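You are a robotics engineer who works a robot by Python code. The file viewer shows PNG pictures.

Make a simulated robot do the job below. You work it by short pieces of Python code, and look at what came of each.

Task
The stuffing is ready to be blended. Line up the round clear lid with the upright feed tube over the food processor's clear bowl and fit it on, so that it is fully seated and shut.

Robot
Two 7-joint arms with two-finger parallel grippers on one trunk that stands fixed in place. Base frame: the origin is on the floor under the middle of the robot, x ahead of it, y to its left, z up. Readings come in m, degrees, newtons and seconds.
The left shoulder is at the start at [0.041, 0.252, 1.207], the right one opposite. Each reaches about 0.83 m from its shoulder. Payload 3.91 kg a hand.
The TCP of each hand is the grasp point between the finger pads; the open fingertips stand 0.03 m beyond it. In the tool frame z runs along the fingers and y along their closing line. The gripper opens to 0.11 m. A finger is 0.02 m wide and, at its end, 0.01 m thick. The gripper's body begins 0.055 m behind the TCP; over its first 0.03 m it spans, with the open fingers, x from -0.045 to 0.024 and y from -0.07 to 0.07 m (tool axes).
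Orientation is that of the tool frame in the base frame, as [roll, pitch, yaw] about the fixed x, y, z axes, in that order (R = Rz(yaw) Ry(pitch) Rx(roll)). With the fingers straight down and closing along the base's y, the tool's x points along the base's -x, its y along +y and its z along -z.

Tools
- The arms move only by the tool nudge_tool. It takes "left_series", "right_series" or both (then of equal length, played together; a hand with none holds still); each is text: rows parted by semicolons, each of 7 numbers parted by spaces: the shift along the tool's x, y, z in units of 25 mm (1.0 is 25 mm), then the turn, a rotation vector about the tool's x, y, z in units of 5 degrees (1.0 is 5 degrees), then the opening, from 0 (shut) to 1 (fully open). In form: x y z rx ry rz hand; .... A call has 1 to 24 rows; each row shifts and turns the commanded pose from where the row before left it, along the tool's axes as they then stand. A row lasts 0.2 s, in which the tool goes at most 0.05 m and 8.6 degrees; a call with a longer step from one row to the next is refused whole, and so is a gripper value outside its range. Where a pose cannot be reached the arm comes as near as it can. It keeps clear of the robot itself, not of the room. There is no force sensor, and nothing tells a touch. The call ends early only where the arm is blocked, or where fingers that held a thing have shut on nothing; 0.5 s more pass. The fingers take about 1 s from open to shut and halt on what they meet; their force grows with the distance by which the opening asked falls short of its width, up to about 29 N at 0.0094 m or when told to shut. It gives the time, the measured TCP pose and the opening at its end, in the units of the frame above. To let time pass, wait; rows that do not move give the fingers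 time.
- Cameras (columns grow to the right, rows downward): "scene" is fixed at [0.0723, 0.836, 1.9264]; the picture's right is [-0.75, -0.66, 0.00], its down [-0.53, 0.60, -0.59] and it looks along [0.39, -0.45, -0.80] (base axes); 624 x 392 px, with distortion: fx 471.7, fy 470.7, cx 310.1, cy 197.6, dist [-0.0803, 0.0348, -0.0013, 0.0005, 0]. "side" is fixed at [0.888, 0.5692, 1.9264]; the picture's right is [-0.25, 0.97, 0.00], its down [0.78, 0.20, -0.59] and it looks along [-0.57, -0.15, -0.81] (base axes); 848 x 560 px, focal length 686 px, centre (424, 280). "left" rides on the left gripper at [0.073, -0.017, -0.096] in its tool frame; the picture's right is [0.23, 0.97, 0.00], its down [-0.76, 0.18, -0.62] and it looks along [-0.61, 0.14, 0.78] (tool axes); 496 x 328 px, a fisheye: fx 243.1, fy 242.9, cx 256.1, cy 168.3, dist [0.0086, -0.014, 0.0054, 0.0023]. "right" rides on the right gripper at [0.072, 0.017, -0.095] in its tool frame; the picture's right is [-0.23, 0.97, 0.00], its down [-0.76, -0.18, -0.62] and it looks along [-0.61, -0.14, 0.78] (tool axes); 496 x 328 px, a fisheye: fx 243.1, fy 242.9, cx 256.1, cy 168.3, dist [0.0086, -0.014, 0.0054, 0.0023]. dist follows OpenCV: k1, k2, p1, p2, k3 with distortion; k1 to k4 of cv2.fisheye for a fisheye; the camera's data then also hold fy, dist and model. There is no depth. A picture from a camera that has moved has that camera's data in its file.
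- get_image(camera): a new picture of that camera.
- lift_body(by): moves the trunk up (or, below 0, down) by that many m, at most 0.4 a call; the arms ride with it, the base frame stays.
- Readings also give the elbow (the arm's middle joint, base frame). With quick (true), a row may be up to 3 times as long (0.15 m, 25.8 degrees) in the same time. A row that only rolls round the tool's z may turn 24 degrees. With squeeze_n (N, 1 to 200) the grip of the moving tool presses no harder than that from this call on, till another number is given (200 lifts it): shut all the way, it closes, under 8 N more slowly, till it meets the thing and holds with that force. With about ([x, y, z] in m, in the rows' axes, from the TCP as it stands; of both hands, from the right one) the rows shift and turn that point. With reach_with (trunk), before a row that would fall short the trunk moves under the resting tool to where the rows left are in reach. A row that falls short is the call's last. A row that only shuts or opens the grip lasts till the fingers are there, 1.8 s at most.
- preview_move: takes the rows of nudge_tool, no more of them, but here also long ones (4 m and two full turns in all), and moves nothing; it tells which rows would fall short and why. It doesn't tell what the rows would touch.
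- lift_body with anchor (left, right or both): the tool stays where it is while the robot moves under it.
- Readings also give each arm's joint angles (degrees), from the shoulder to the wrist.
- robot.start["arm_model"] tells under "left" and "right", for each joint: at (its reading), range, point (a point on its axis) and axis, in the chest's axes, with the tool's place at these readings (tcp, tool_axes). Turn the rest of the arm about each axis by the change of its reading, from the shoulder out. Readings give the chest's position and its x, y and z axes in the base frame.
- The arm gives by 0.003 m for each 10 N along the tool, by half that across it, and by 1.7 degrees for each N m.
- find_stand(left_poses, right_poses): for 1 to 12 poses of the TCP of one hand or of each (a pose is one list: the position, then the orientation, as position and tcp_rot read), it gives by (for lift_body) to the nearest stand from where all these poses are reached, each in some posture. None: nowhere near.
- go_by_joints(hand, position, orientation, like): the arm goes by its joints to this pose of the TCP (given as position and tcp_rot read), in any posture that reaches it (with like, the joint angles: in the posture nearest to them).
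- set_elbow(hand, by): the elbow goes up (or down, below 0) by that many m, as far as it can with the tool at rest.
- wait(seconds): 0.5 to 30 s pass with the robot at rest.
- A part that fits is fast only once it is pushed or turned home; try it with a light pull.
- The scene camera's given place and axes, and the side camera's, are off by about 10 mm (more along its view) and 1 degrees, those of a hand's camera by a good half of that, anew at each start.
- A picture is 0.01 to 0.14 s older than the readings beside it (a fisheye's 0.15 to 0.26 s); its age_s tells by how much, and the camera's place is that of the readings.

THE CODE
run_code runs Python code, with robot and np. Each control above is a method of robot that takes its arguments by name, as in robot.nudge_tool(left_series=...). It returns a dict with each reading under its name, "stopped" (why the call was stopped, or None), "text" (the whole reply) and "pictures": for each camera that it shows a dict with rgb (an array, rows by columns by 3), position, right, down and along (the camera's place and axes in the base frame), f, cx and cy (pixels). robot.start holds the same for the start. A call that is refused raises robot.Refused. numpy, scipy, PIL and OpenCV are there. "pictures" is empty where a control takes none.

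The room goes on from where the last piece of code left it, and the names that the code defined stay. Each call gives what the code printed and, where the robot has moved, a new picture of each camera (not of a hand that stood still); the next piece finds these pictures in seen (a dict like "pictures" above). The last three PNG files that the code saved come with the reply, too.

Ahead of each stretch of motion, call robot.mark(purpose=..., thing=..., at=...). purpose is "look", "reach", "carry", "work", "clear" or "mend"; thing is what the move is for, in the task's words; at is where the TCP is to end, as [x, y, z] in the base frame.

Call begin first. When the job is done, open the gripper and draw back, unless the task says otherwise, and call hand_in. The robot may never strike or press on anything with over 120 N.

Request:
begin()

```text
The code runs in /workdir/runs/start0.
time: 0.0
left_position: [0.1994, 0.2233, 1.393]
left_tcp_rot: [-179.9, 0.1, 180.0]
left_gripper_width: 0.11
left_joint angles: [24.9, 138.2, 52.2, 112.0, -19.2, 105.7, -124.2]
left_elbow: [0.0312, 0.4568, 1.4738]
right_position: [0.2978, 0.039, 1.3701]
right_tcp_rot: [-179.9, -0.1, 179.9]
right_gripper_width: 0.11
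right_joint angles: [144.6, 1.4, -66.0, 81.5, -53.9, 115.2, -83.6]
right_elbow: [0.3037, -0.2357, 1.4175]
trunk travel left (down, up): [-0.463, 0.051]
chest position: [0.0204, 0.0009, 1.2132]
chest axes: [[0.9487, 0.0, -0.3163], [0.0, 1.0, 0.0], [0.3163, 0.0, 0.9487]]
at 0 s; pictures: scene, right, left, side
```

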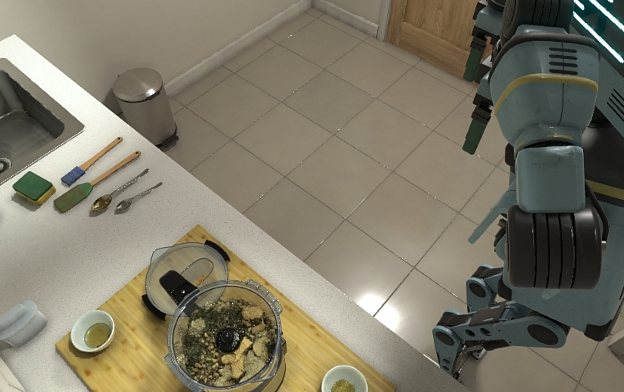

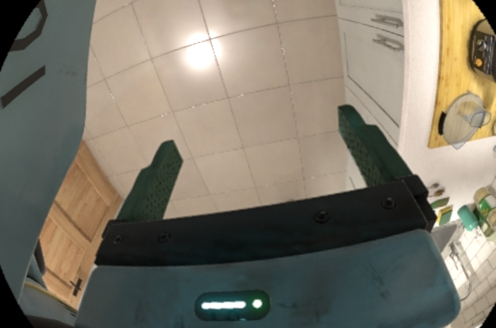

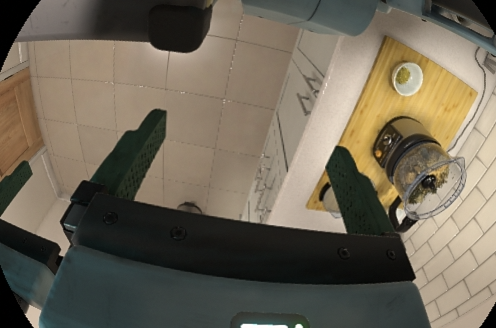

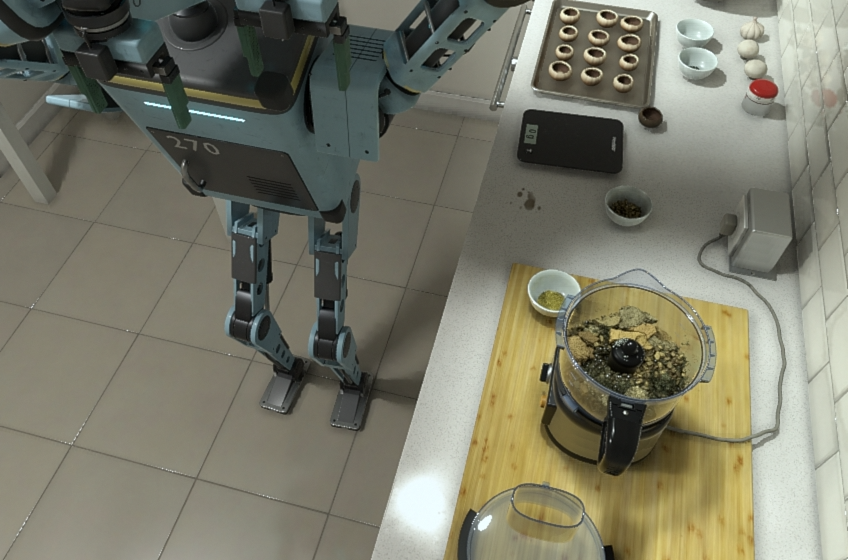

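```python
from PIL import Image
import cv2, json
S=robot.start
for k,v in S.items():
    if k not in('pictures','text'): print(k, v)
for k,p in S['pictures'].items():
    print(k,{a:b for a,b in p.items() if a!='rgb'})
def crop(p,box,s,name):
    im=Image.fromarray(p['rgb'] if isinstance(p,dict) else p).crop(box); im=im.resize((int(im.width*s),int(im.height*s)),Image.BICUBIC); im.save(name)
P0=S['pictures']
crop(P0['scene'],(120,220,310,392),6,'a.png')
crop(P0['side'],(440,250,760,560),3.5,'b.png')
crop(P0['right'],(410,10,496,170),7,'c.png')
```

```text
stopped None
time 0.0
left_position [0.1994, 0.2233, 1.393]
left_tcp_rot [-179.9, 0.1, 180.0]
left_gripper_width 0.11
left_joint angles [24.9, 138.2, 52.2, 112.0, -19.2, 105.7, -124.2]
left_elbow [0.0312, 0.4568, 1.4738]
right_position [0.2978, 0.039, 1.3701]
right_tcp_rot [-179.9, -0.1, 179.9]
right_gripper_width 0.11
right_joint angles [144.6, 1.4, -66.0, 81.5, -53.9, 115.2, -83.6]
right_elbow [0.3037, -0.2357, 1.4175]
trunk travel left (down, up) [-0.463, 0.051]
chest position [0.0204, 0.0009, 1.2132]
chest axes [[0.9487, 0.0, -0.3163], [0.0, 1.0, 0.0], [0.3163, 0.0, 0.9487]]
arm_model {'left': {'at': [24.91, 138.22, 52.23, 112.02, -19.16, 105.68, -124.17], 'range': [[-66.0, 170.0], [-23.0, 147.0], [-147.0, 147.0], [2.0, 144.0], [-164.0, 164.0], [-115.0, 115.0], [-172.0, 172.0]], 'point': [[0.02, 0.182, 0.0], [0.02, 0.252, 0.0], [-0.0113, 0.3185, 0.0675], [-0.0745, 0.456, 0.2472], [-0.0375, 0.3897, 0.3164], [0.0517, 0.2233, 0.4059], [0.0691, 0.2232, 0.3537]], 'axis': [[0.0, -1.0, 0.0], [0.907, 0.0, 0.4212], [0.3141, -0.6662, -0.6764], [0.8888, 0.4568, -0.0372], [-0.4272, 0.7963, -0.4284], [0.785, 0.5617, 0.2612], [-0.3165, 0.0012, 0.9486]], 'slides': [False, False, False, False, False, False, False], 'tcp': [0.1119,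 0.2231, 0.2256], 'tool_axes': [[-0.9486, 0.0, -0.3165], [0.0004, 1.0, -0.0011], [0.3165, -0.0012, -0.9486]]}, 'right': {'at': [144.62, 1.38, -65.95, 81.52, -53.92, 115.16, -83.59], 'range': [[-66.0, 170.0], [-23.0, 147.0], [-147.0, 147.0], [2.0, 144.0], [-164.0, 164.0], [-115.0, 115.0], [-172.0, 172.0]], 'point': [[0.02, -0.182, 0.0], [0.02, -0.252, 0.0], [0.0778, -0.2544, 0.0814], [0.2031, -0.2326, 0.2789], [0.199, -0.149, 0.3384], [0.1508, 0.0389, 0.416], [0.1682, 0.0389, 0.3638]], 'axis': [[0.0, -1.0, 0.0], [0.8153, 0.0, -0.579], [0.5788, -0.0241, 0.8151], [-0.7502, -0.4074, 0.5207], [-0.2307, 0.8994, 0.3713], [-0.9426, -0.1119, -0.3147], [0.3167, 0.0, -0.9485]], 'slides': [False, False, False, False, False, False, False], 'tcp': [0.211, 0.0389, 0.2358], 'tool_axes': [[-0.9485, -0.0002, -0.3167], [-0.0002, 1.0, 0.0], [0.3167, 0.0, -0.9485]]}}
scene {'position': array([0.0723, 0.836 , 1.9264]), 'right': array([-0.7502, -0.6613,  0.    ]), 'down': array([-0.5322,  0.6038, -0.5935]), 'along': array([ 0.3924, -0.4452, -0.8049]), 'f': 471.7, 'cx': 310.1, 'cy': 197.6, 'fy': 470.7, 'dist': array([-0.0803,  0.0348, -0.0013,  0.0005,  0.    ]), 'model': 'radial', 'age_s': 0.026}
right {'position': array([0.2239, 0.0555, 1.4655]), 'right': array([ 0.2277,  0.9737, -0.0012]), 'down': array([ 0.7609, -0.1772,  0.6242]), 'along': array([ 0.6077, -0.1431, -0.7812]), 'f': 243.1, 'cx': 256.1, 'cy': 168.3, 'fy': 242.9, 'dist': array([ 0.0086, -0.014 ,  0.0054,  0.0023]), 'model': 'fisheye', 'age_s': 0.178}
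left {'position': array([0.1256, 0.2075, 1.4898]), 'right': array([-0.2264,  0.974 , -0.0018]), 'down': array([0.7609, 0.1781, 0.6239]), 'along': array([ 0.608 ,  0.1399, -0.7814]), 'f': 243.1, 'cx': 256.1, 'cy': 168.3, 'fy': 242.9, 'dist': array([ 0.0086, -0.014 ,  0.0054,  0.0023]), 'model': 'fisheye', 'age_s': 0.202}
side {'position': array([0.888 , 0.5692, 1.9264]), 'right': array([-0.2482,  0.9687,  0.    ]), 'down': array([ 0.781 ,  0.2001, -0.5916]), 'along': array([-0.573 , -0.1469, -0.8063]), 'f': 685.8, 'cx': 424.0, 'cy': 280.0, 'age_s': 0.051}
at 0 s; pictures: a.png, b.png, c.png
```

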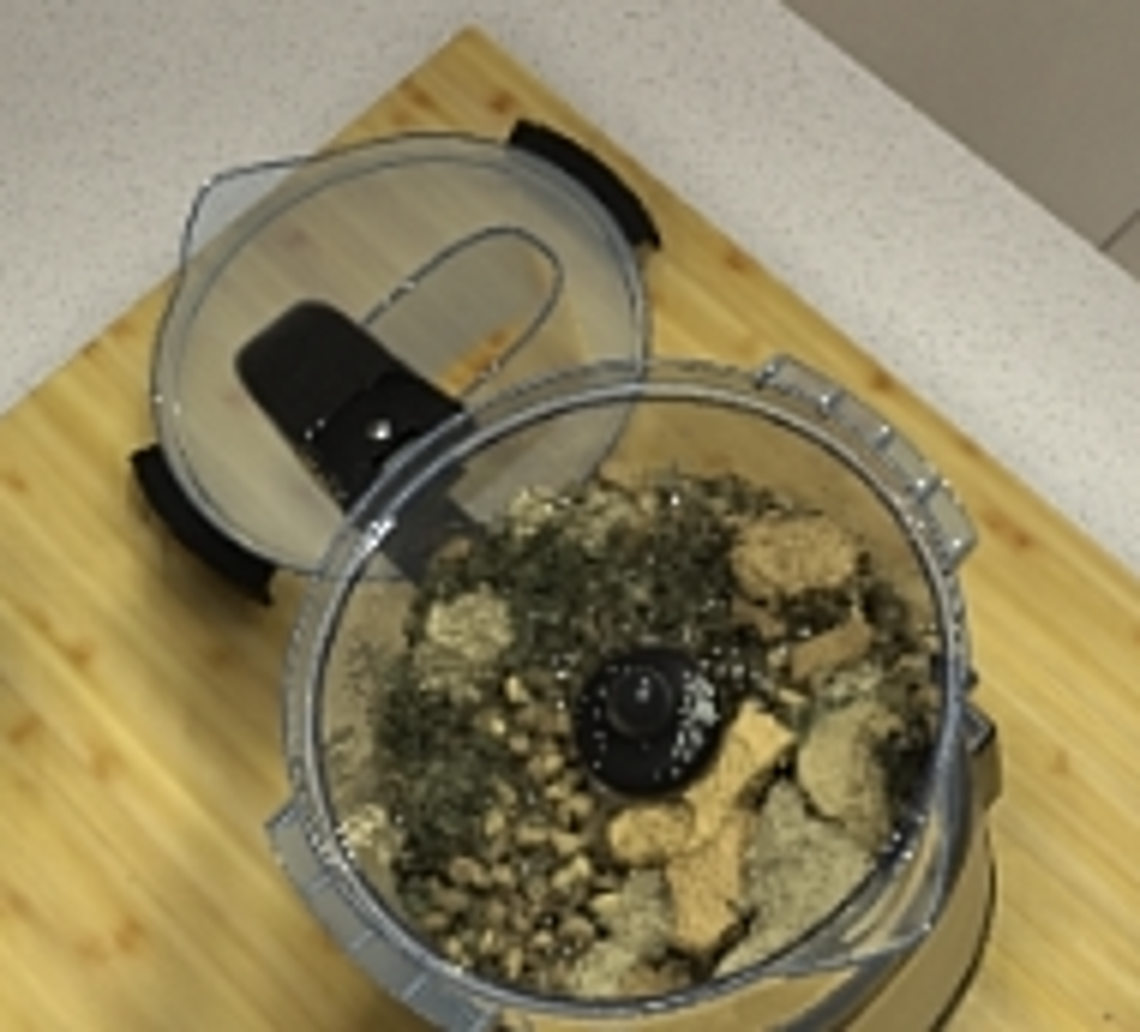

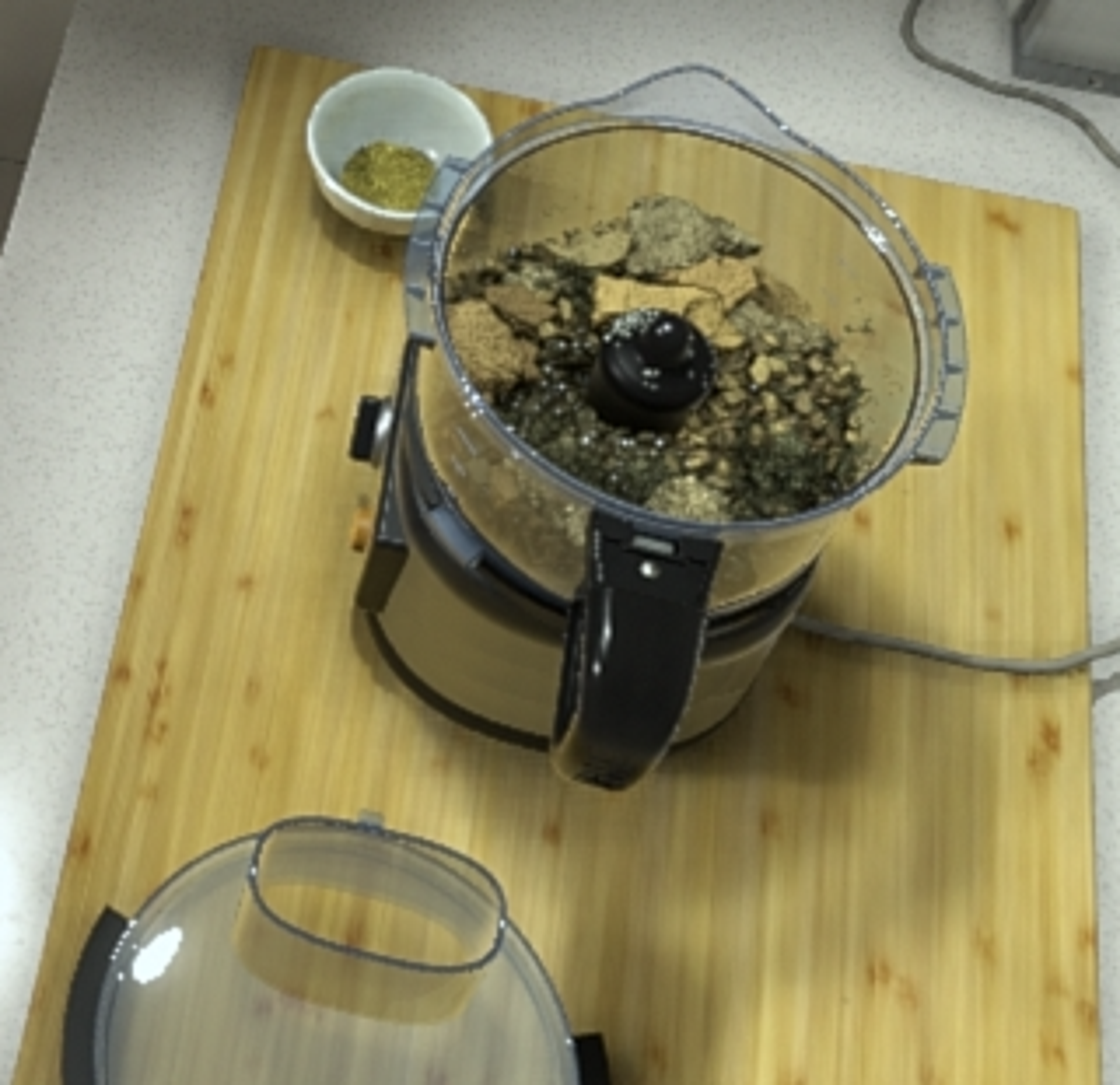

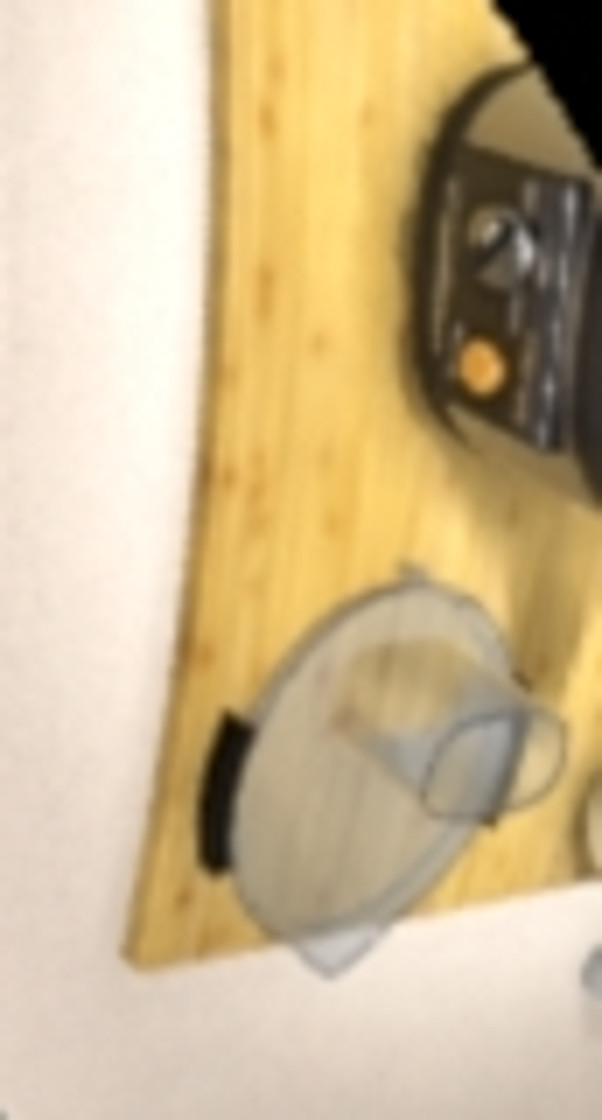

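```python
from scipy.spatial.transform import Rotation as Rot
from scipy.optimize import least_squares
def Kof(p): return np.array([[p['f'],0,p['cx']],[0,p.get('fy',p['f']),p['cy']],[0,0,1.]])
def Rof(p):
    M=np.array([p['right'],p['down'],p['along']],float).T
    u,_,vt=np.linalg.svd(M); return u@vt
def ray(p,uv):
    uv=np.array(uv,float).reshape(-1,1,2); K=Kof(p)
    if p.get('model')=='fisheye': n=cv2.fisheye.undistortPoints(uv,K,np.array(p['dist'],float))
    elif 'dist' in p: n=cv2.undistortPoints(uv,K,np.array(p['dist'],float))
    else: n=cv2.undistortPoints(uv,K,None)
    n=n.reshape(-1,2); d=np.c_[n,np.ones(len(n))]@Rof(p).T
    return d/np.linalg.norm(d,axis=1)[:,None]
def proj(p,X):
    X=np.array(X,float).reshape(-1,3); c=(X-p['position'])@Rof(p); K=Kof(p)
    if p.get('model')=='fisheye':
        r=np.hypot(c[:,0],c[:,1]); th=np.arctan2(r,c[:,2]); k=p['dist']
        td=th*(1+k[0]*th**2+k[1]*th**4+k[2]*th**6+k[3]*th**8)
        return np.c_[K[0,0]*td*c[:,0]/r+K[0,2],K[1,1]*td*c[:,1]/r+K[1,2]]
    o,_=cv2.projectPoints(c.reshape(-1,1,3),np.zeros(3),np.zeros(3),K,np.array(p.get('dist',np.zeros(5)),float))
    return o.reshape(-1,2)
def onz(p,uv,z):
    d=ray(p,uv); t=(z-p['position'][2])/d[:,2]; return p['position']+d*t[:,None]
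def tri(obs):
    A=np.zeros((3,3));b=np.zeros(3)
    for p,uv in obs:
        d=ray(p,uv)[0];M=np.eye(3)-np.outer(d,d);A+=M;b+=M@p['position']
    X=np.linalg.solve(A,b)
    return X,[np.round(proj(p,X)[0]-uv,1) for p,uv in obs]
np.set_printoptions(precision=4,suppress=True)
sc=lambda x,y:(120+x/6-.5,220+y/6-.5)
sd=lambda x,y:(440+x/3.5-.5,250+y/3.5-.5)
rc=lambda x,y:(410+x/7-.5,10+y/7-.5)
C,D,Rr,L=P0['scene'],P0['side'],P0['right'],P0['left']
print('spindle top',tri([(C,sc(640,697)),(D,sd(668,335))]))
print('ledge -y, +x end',tri([(C,sc(783,355)),(D,sd(408,335))]))
print('ledge -y, -x end',tri([(C,sc(975,540)),(D,sd(447,157))]))
print('ledge +y, +x end',tri([(C,sc(268,825)),(D,sd(945,462))]))
print('board corner',tri([(C,sc(472,25)),(Rr,rc(137,965))]))
print('board corner2',tri([(C,(396,387)),(D,sd(257,45)),(L,(387,36))]))
print('clip -y, -x end',tri([(C,sc(660,238)),(D,sd(108,906)),(Rr,rc(228,712))]))
print('clip +y, -x end',tri([(C,sc(268,598)),(D,sd(603,1035))]))
print('lid spout',tri([(C,sc(210,178)),(Rr,rc(332,977))]))
print('lid tab',tri([(D,sd(372,815)),(Rr,rc(410,568))]))
crop(P0['left'],(300,90,496,250),6,'c.png')
```

```text
spindle top (array([0.3673, 0.7181, 1.1431]), [array([ 0.2, -0.1]), array([0.2, 0.1])])
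ledge -y, +x end (array([0.4051, 0.621 , 1.1644]), [array([-0.,  0.]), array([-0., -0.])])
ledge -y, -x end (array([0.3218, 0.6252, 1.1643]), [array([ 0.3, -0.2]), array([0.4, 0.2])])
ledge +y, +x end (array([0.4089, 0.8139, 1.1627]), [array([ 0.2, -0.1]), array([0.3, 0.1])])
board corner (array([0.717 , 0.5311, 0.9071]), [array([2.5, 4. ]), array([0.1, 3.6])])
board corner2 (array([0.0998, 0.5302, 0.9237]), [array([2.5, 2.6]), array([-3.4,  1.2]), array([1.5, 2.4])])
clip -y, -x end (array([0.5679, 0.5502, 0.9266]), [array([4.4, 3.8]), array([-4.1,  5. ]), array([2.7, 2.5])])
clip +y, -x end (array([0.5685, 0.7545, 0.9501]), [array([ 0.3, -0.1]), array([0.4, 0.3])])
lid spout (array([0.733 , 0.6565, 0.9233]), [array([2.1, 3.4]), array([0. , 2.8])])
lid tab (array([0.4972, 0.6511, 0.921 ]), [array([-3.5,  2.8]), array([ 1.5, -1.2])])
at 0 s; pictures: c.png
```

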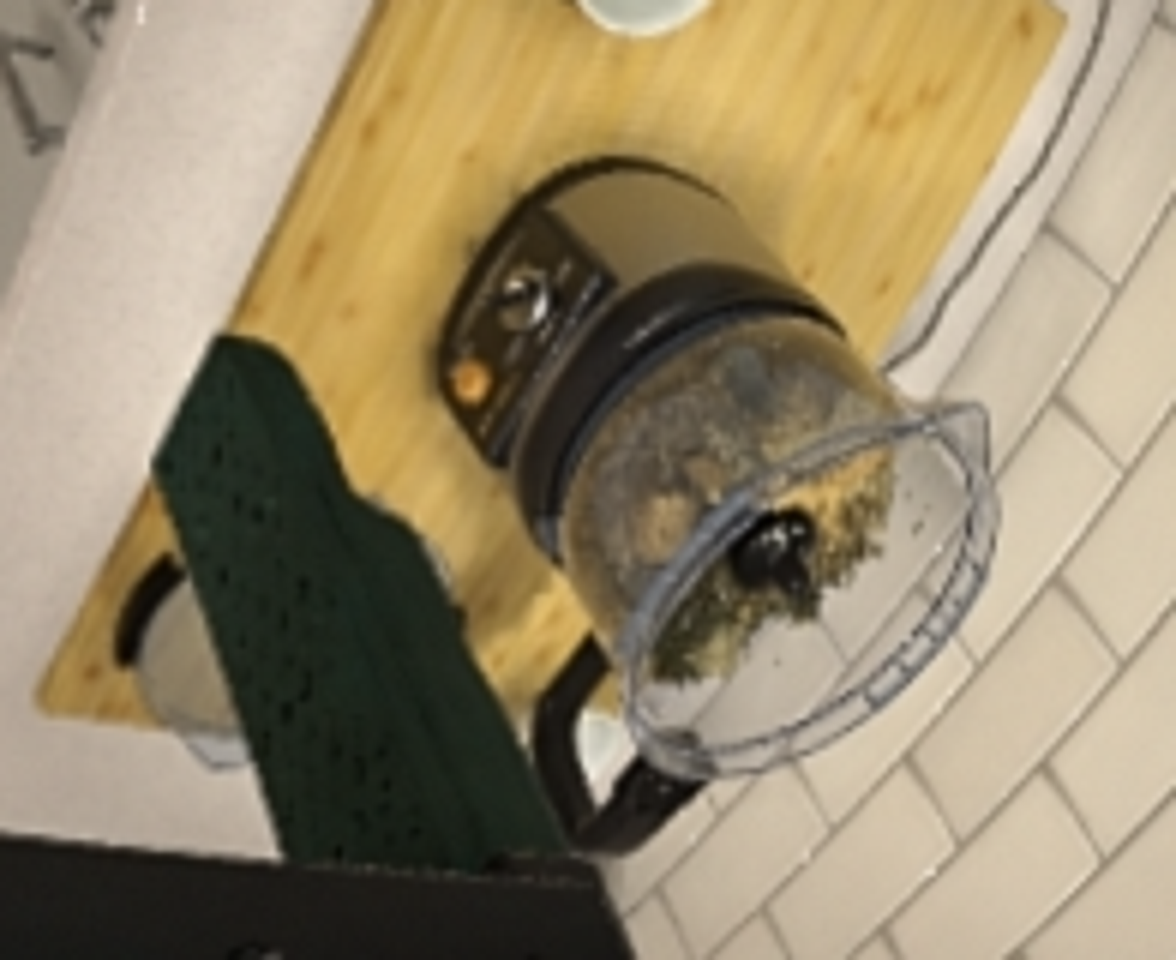

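```python
def avg(cam,n=6):
    ps=[robot.get_image(camera=cam) for i in range(n)]
    ps=[q['pictures'][cam] for q in ps]
    p=dict(ps[-1]); p['rgb']=np.mean([q['rgb'].astype(float) for q in ps],0).round().astype(np.uint8); return p
A0={c:avg(c) for c in ['scene','side','left','right']}
crop(A0['scene'],(135,230,240,330),10,'a.png')
crop(A0['side'],(450,470,630,560),7,'b.png')
crop(A0['right'],(430,80,496,160),12,'c.png')
```

```text
at 0 s; pictures: a.png, b.png, c.png
```

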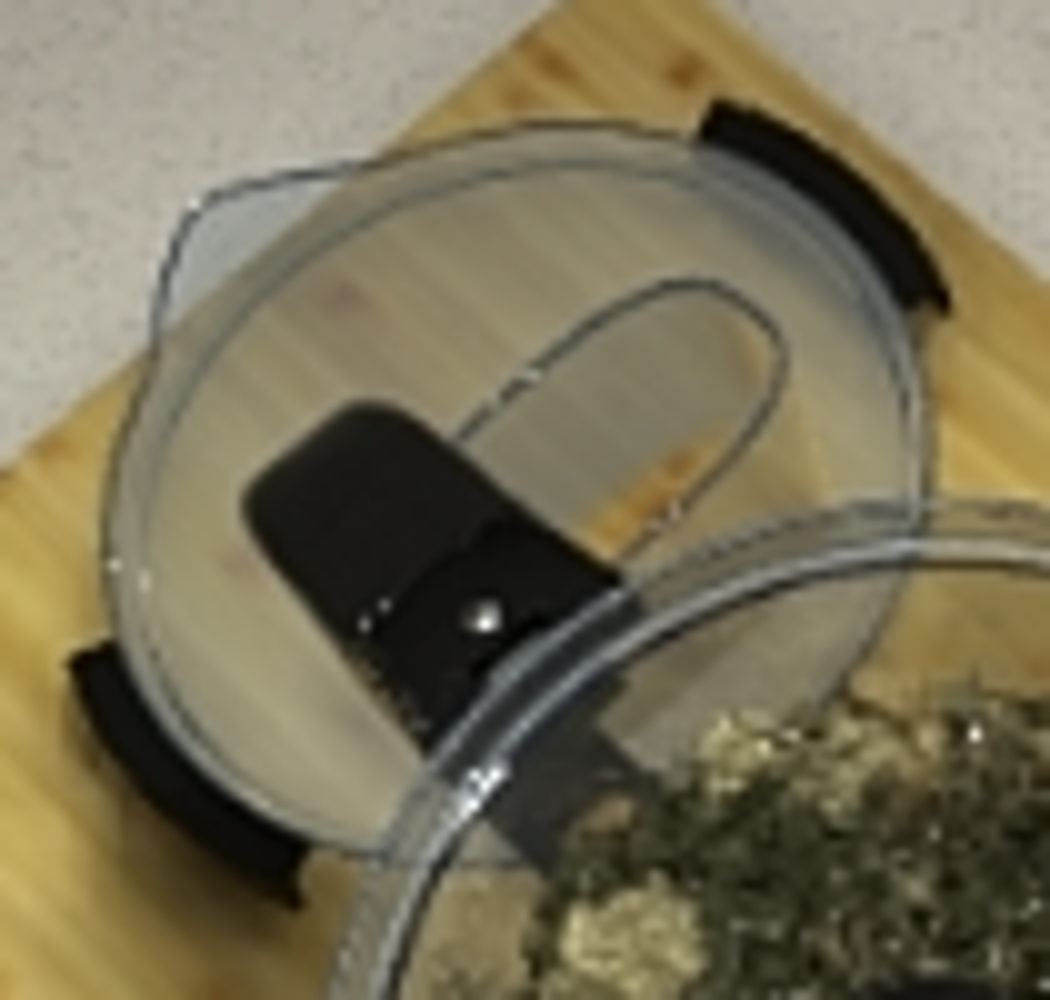

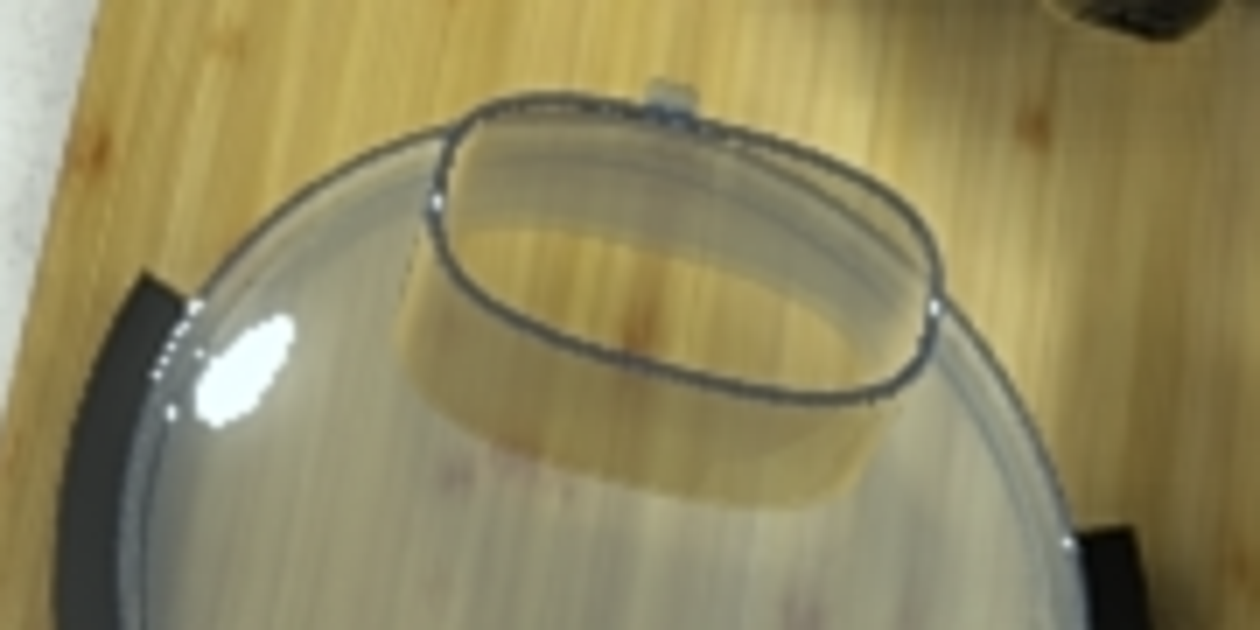

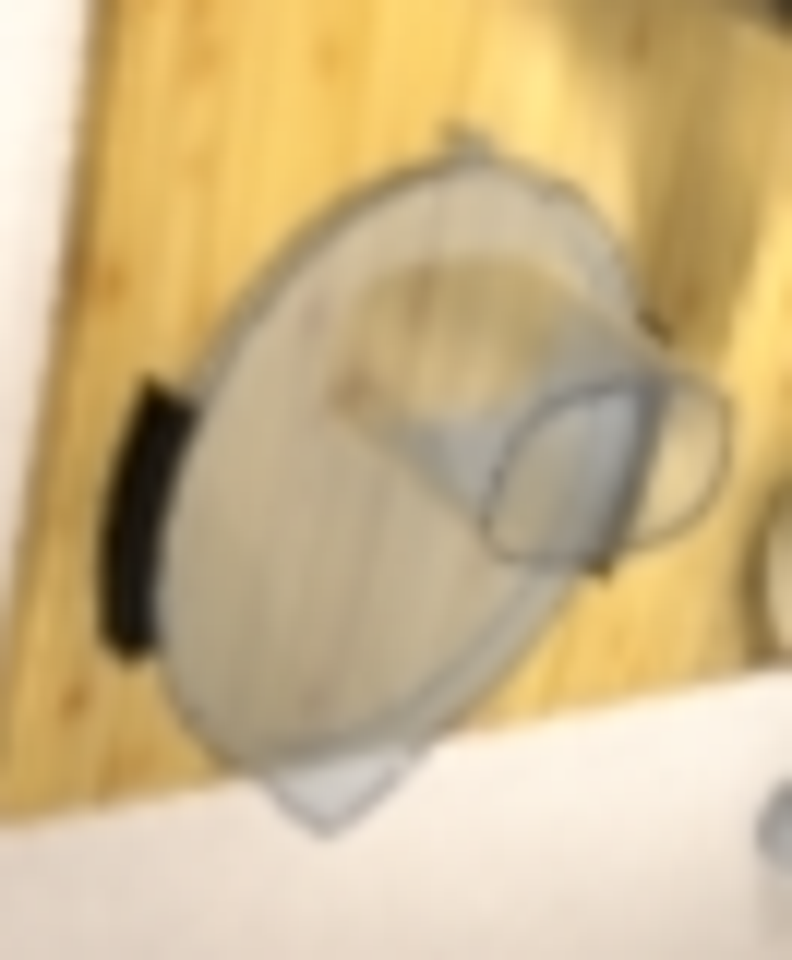

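```python
from PIL import ImageDraw
def pose(r,h='left'):
    return np.array(r[h+'_position']),Rot.from_euler('xyz',r[h+'_tcp_rot'],degrees=True).as_matrix()
def crop2(p,box,s,name,pts=(),lines=(),gain=1.0,gamma=1.0):
    a=np.clip((p['rgb']/255.)**gamma*gain*255,0,255).astype(np.uint8)
    im=Image.fromarray(a).crop(box); im=im.resize((int(im.width*s),int(im.height*s)),Image.BICUBIC)
    d=ImageDraw.Draw(im)
    T=lambda uv:((uv[0]+.5-box[0])*s,(uv[1]+.5-box[1])*s)
    for X in pts:
        x,y=T(proj(p,X)[0]); d.ellipse((x-2,y-2,x+2,y+2),fill='red')
    for l in lines:
        d.line([T(u) for u in proj(p,l)],fill='cyan',width=1)
    im.save(name)
pts=[]
for h in['left','right']:
    t,R=pose(S,h)
    for sy in(-1,1):
        for x in(-.01,.01):
            for y in(.055,.065): pts.append(t+R@[x,sy*y,.03])
crop2(A0['side'],(50,0,380,150),4,'a.png',pts,gamma=.6)
crop2(A0['scene'],(440,20,540,170),7,'b.png',pts,gamma=.6)
crop2(A0['left'],(0,0,496,328),2.5,'c.png',pts[:8],gamma=.6)
```

```text
at 0 s; pictures: a.png, b.png, c.png
```

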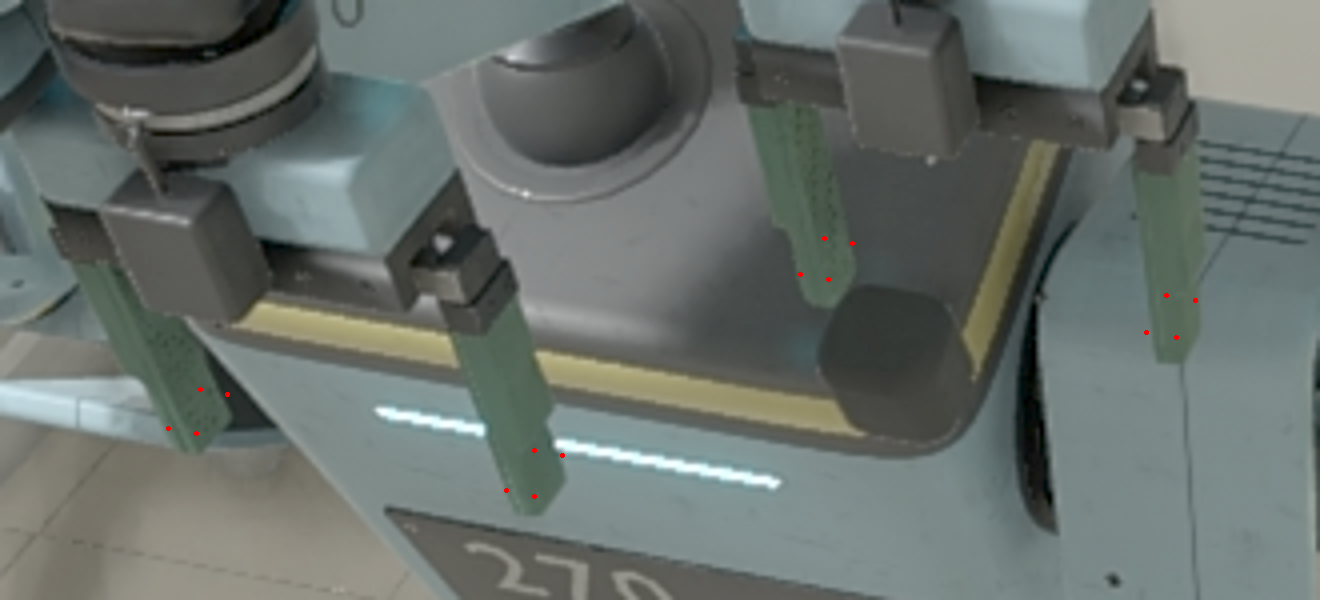

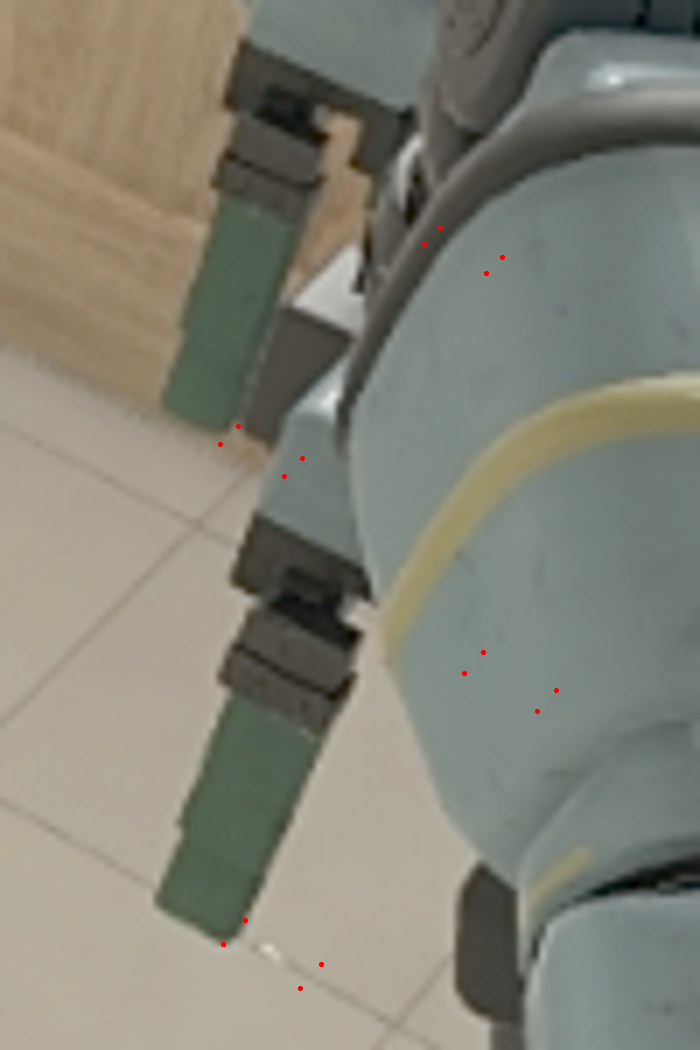

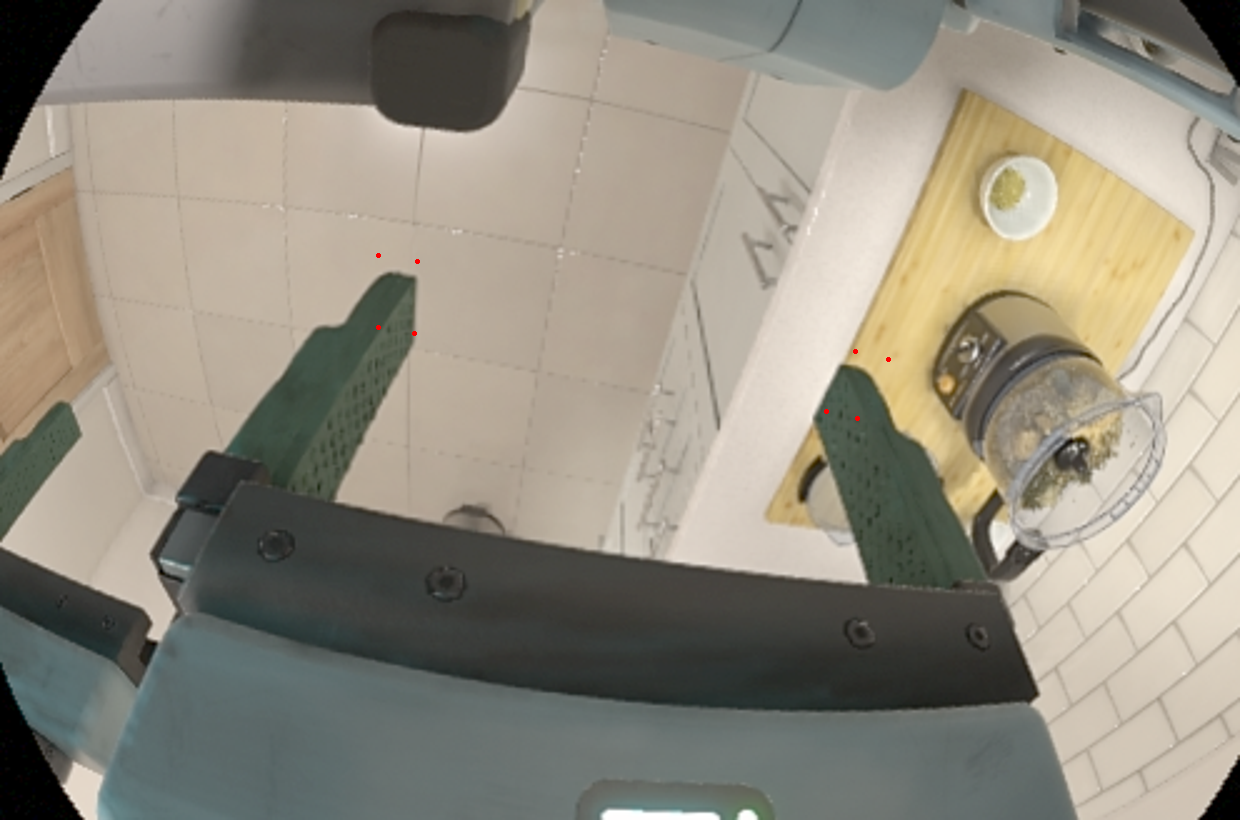

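```python
def rect(p,z,xr,yr,res):
    xs=np.arange(xr[0],xr[1],res);ys=np.arange(yr[0],yr[1],res)
    Y,X=np.meshgrid(ys,xs)  # rows: x down, cols: y right
    uv=proj(p,np.c_[X.ravel(),Y.ravel(),np.full(X.size,z)]).astype(np.float32)
    return cv2.remap(p['rgb'],uv[:,0].reshape(X.shape),uv[:,1].reshape(X.shape),cv2.INTER_CUBIC)
ims=[rect(A0[c],.915,(.05,.8),(.48,1.0),.001) for c in['scene','side','left','right']]
Image.fromarray(np.hstack(ims[:2])).save('a.png');Image.fromarray(np.hstack(ims[2:])).save('b.png')
ims=[rect(A0[c],0,(-1.2,2.0),(-1.6,.6),.005) for c in['scene','side','left','right']]
Image.fromarray(np.hstack(ims)).save('c.png')
```

```text
at 0 s; pictures: a.png, b.png, c.png
```

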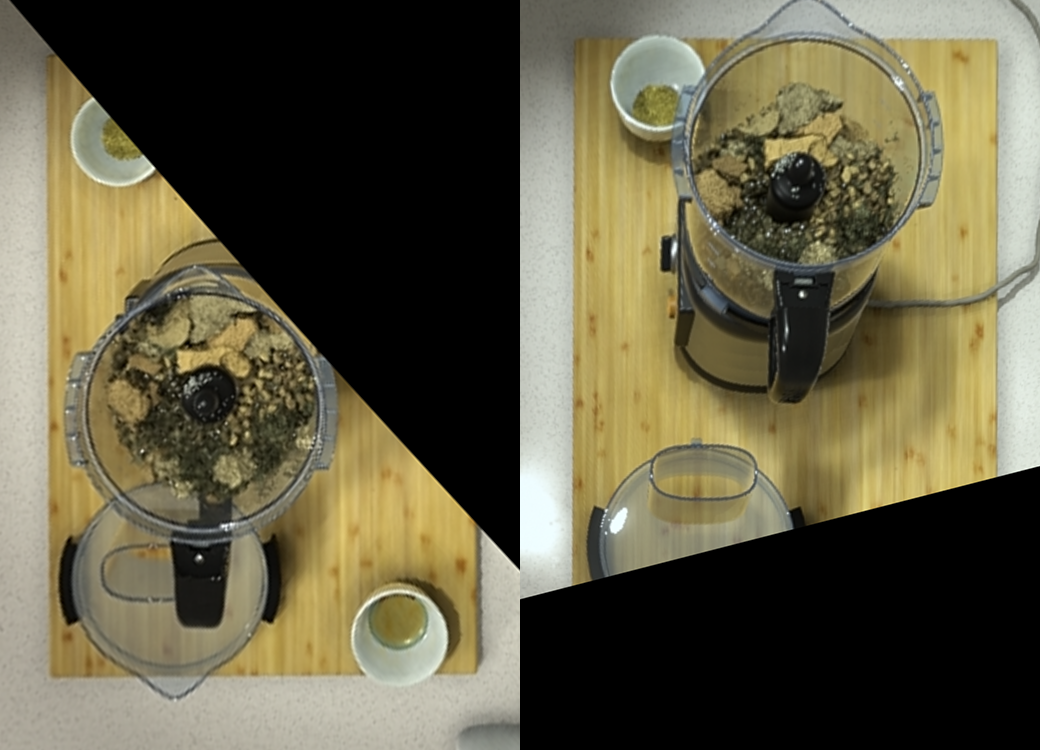

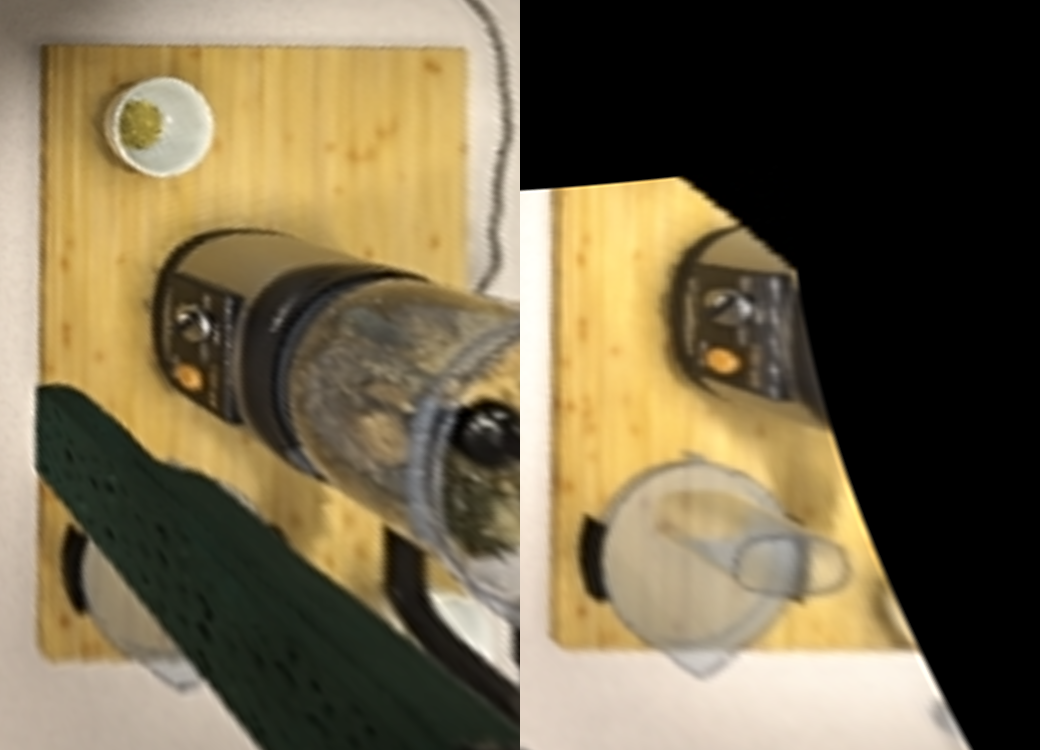

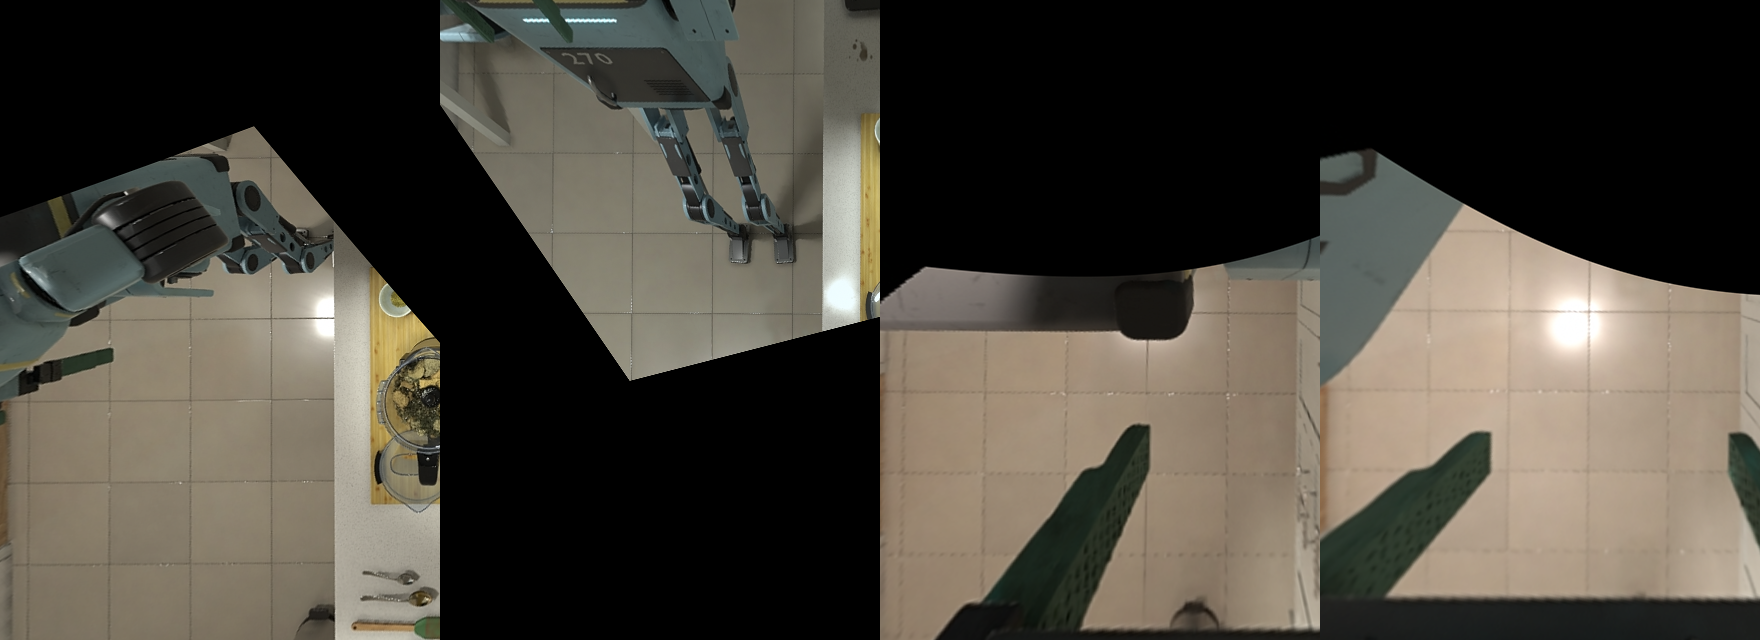

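```python
from scipy.ndimage import gaussian_filter, gaussian_filter1d
def ridge(prof):
    q=gaussian_filter1d(prof,2)-gaussian_filter1d(prof,10); return np.argmin(q[8:-8])+8
floor={'scene':[(0,-2),(0,-1),(1,-3),(1,-2),(1,-1),(2,-3),(2,-2),(2,-1),(3,-3),(3,-2),(3,-1)],
 'side':[(0,-2),(0,-1),(0,0),(-1,-3),(-1,-2),(-2,-3),(-2,-2),(-2,0),(-3,0)],
 'left':[(1,-3),(1,-2),(1,-1),(1,0),(2,-3),(2,0),(3,0),(3,-1)],
 'right':[(0,-2),(0,0),(1,-3),(1,-2),(1,-1),(1,0),(2,-1),(2,0),(3,-2),(3,-1),(3,0)]}
FO=[]
for c,l in floor.items():
    for i,j in l:
        x0=.365+.4*i+(.03+.008*i if c=='scene' else 0);y0=.15+.4*j
        g=rect(A0[c],0,(x0-.08,x0+.08),(y0-.08,y0+.08),.002).mean(2)
        x=x0-.08+.002*ridge(np.median(g,1));y=y0-.08+.002*ridge(np.median(g,0))
        FO.append((c,i,j,proj(A0[c],[x,y,0])[0])); print(c,i,j,round(x-.4*i,3),round(y-.4*j,3),end=' | ')
# board knots (rectified col,row)
kn={'k1':{'scene':(63,274),'side':(589-520,255),'left':(64,260),'right':(571-520,254)},
'k2':{'scene':(66,345),'side':(591-520,325),'left':(67,331),'right':(574-520,325)},
'k3':{'scene':(52,427),'side':(579-520,406),'right':(560-520,406)},
'k4':{'scene':(54,511),'side':(580-520,490),'right':(563-520,489)},
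'k5':{'side':(622-520,351),'left':(99,357),'right':(606-520,350)},
'k6':{'scene':(75,647),'left':(74,631),'right':(581-520,621)},
'k7':{'side':(958-520,60),'left':(431,66)},
'k8':{'side':(960-520,236),'left':(434,242)},
'k9':{'scene':(382,523),'side':(907-520,499)},
'k10':{'scene':(348,428),'side':(872-520,407)},
}
PO=[]
for k,d in kn.items():
    for c,(cc,rr) in d.items():
        x0=.05+rr*.001;y0=.48+cc*.001
        g=rect(A0[c],.915,(x0-.02,x0+.02),(y0-.02,y0+.02),.0005).astype(float)
        f=g[...,1]/g[...,0]; f=gaussian_filter(f,(6,4))-gaussian_filter(f,20)
        w=f[30:51,30:51]; a,b=np.unravel_index(np.argmin(w),w.shape)
        X=[x0+(a-10)*.0005,y0+(b-10)*.0005,.915]
        if k!='k9': PO.append((k,c,proj(A0[c],X)[0],.5))
        print(k,c,a-10,b-10,end=' | ')
ims=[rect(A0[c],1.165,(.23,.55),(.59,.85),.0004) for c in['scene','side']]
Image.fromarray(np.hstack(ims)).save('a.png')
crop2(A0['side'],(545,262,725,432),6.5,'b.png',gamma=.8)
crop2(A0['left'],(380,140,480,240),10,'c.png')
```

```text
scene 0 -2 0.395 0.15 | scene 0 -1 0.391 0.154 | scene 1 -3 0.403 0.146 | scene 1 -2 0.399 0.15 | scene 1 -1 0.395 0.156 | scene 2 -3 0.411 0.146 | scene 2 -2 0.407 0.15 | scene 2 -1 0.403 0.156 | scene 3 -3 0.419 0.144 | scene 3 -2 0.415 0.15 | scene 3 -1 0.413 0.156 | side 0 -2 0.365 0.158 | side 0 -1 0.367 0.158 | side 0 0 0.367 0.16 | side -1 -3 0.363 0.16 | side -1 -2 0.365 0.16 | side -2 -3 0.363 0.162 | side -2 -2 0.365 0.162 | side -2 0 0.367 0.164 | side -3 0 0.367 0.166 | left 1 -3 0.359 0.122 | left 1 -2 0.359 0.13 | left 1 -1 0.361 0.13 | left 1 0 0.363 0.132 | left 2 -3 0.365 0.118 | left 2 0 0.369 0.132 | left 3 0 0.371 0.128 | left 3 -1 0.375 0.124 | right 0 -2 0.353 0.146 | right 0 0 0.359 0.142 | right 1 -3 0.349 0.142 | right 1 -2 0.351 0.142 | right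 1 -1 0.353 0.14 | right 1 0 0.357 0.14 | right 2 -1 0.353 0.138 | right 2 0 0.357 0.136 | right 3 -2 0.353 0.13 | right 3 -1 0.355 0.134 | right 3 0 0.359 0.136 | k1 scene 4 -1 | k1 side -1 0 | k1 left 7 1 | k1 right 9 10 | k2 scene -8 -1 | k2 side -10 1 | k2 left -3 -2 | k2 right -2 10 | k3 scene -2 3 | k3 side -6 -2 | k3 right -5 -6 | k4 scene -6 0 | k4 side -10 -3 | k4 right -10 -10 | k5 side -9 5 | k5 left -1 2 | k5 right 1 10 | k6 scene -10 -10 | k6 left -10 -10 | k6 right -10 0 | k7 side -9 0 | k7 left -1 -2 | k8 side -7 5 | k8 left 1 0 | k9 scene -10 -3 | code6:33: RuntimeWarning: invalid value encountered in divide
  f=g[...,1]/g[...,0]; f=gaussian_filter(f,(6,4))-gaussian_filter(f,20)
k9 side -10 -10 | k10 scene -10 -10 | k10 side -10 -10 |
at 0 s; pictures: a.png, b.png, c.png
```

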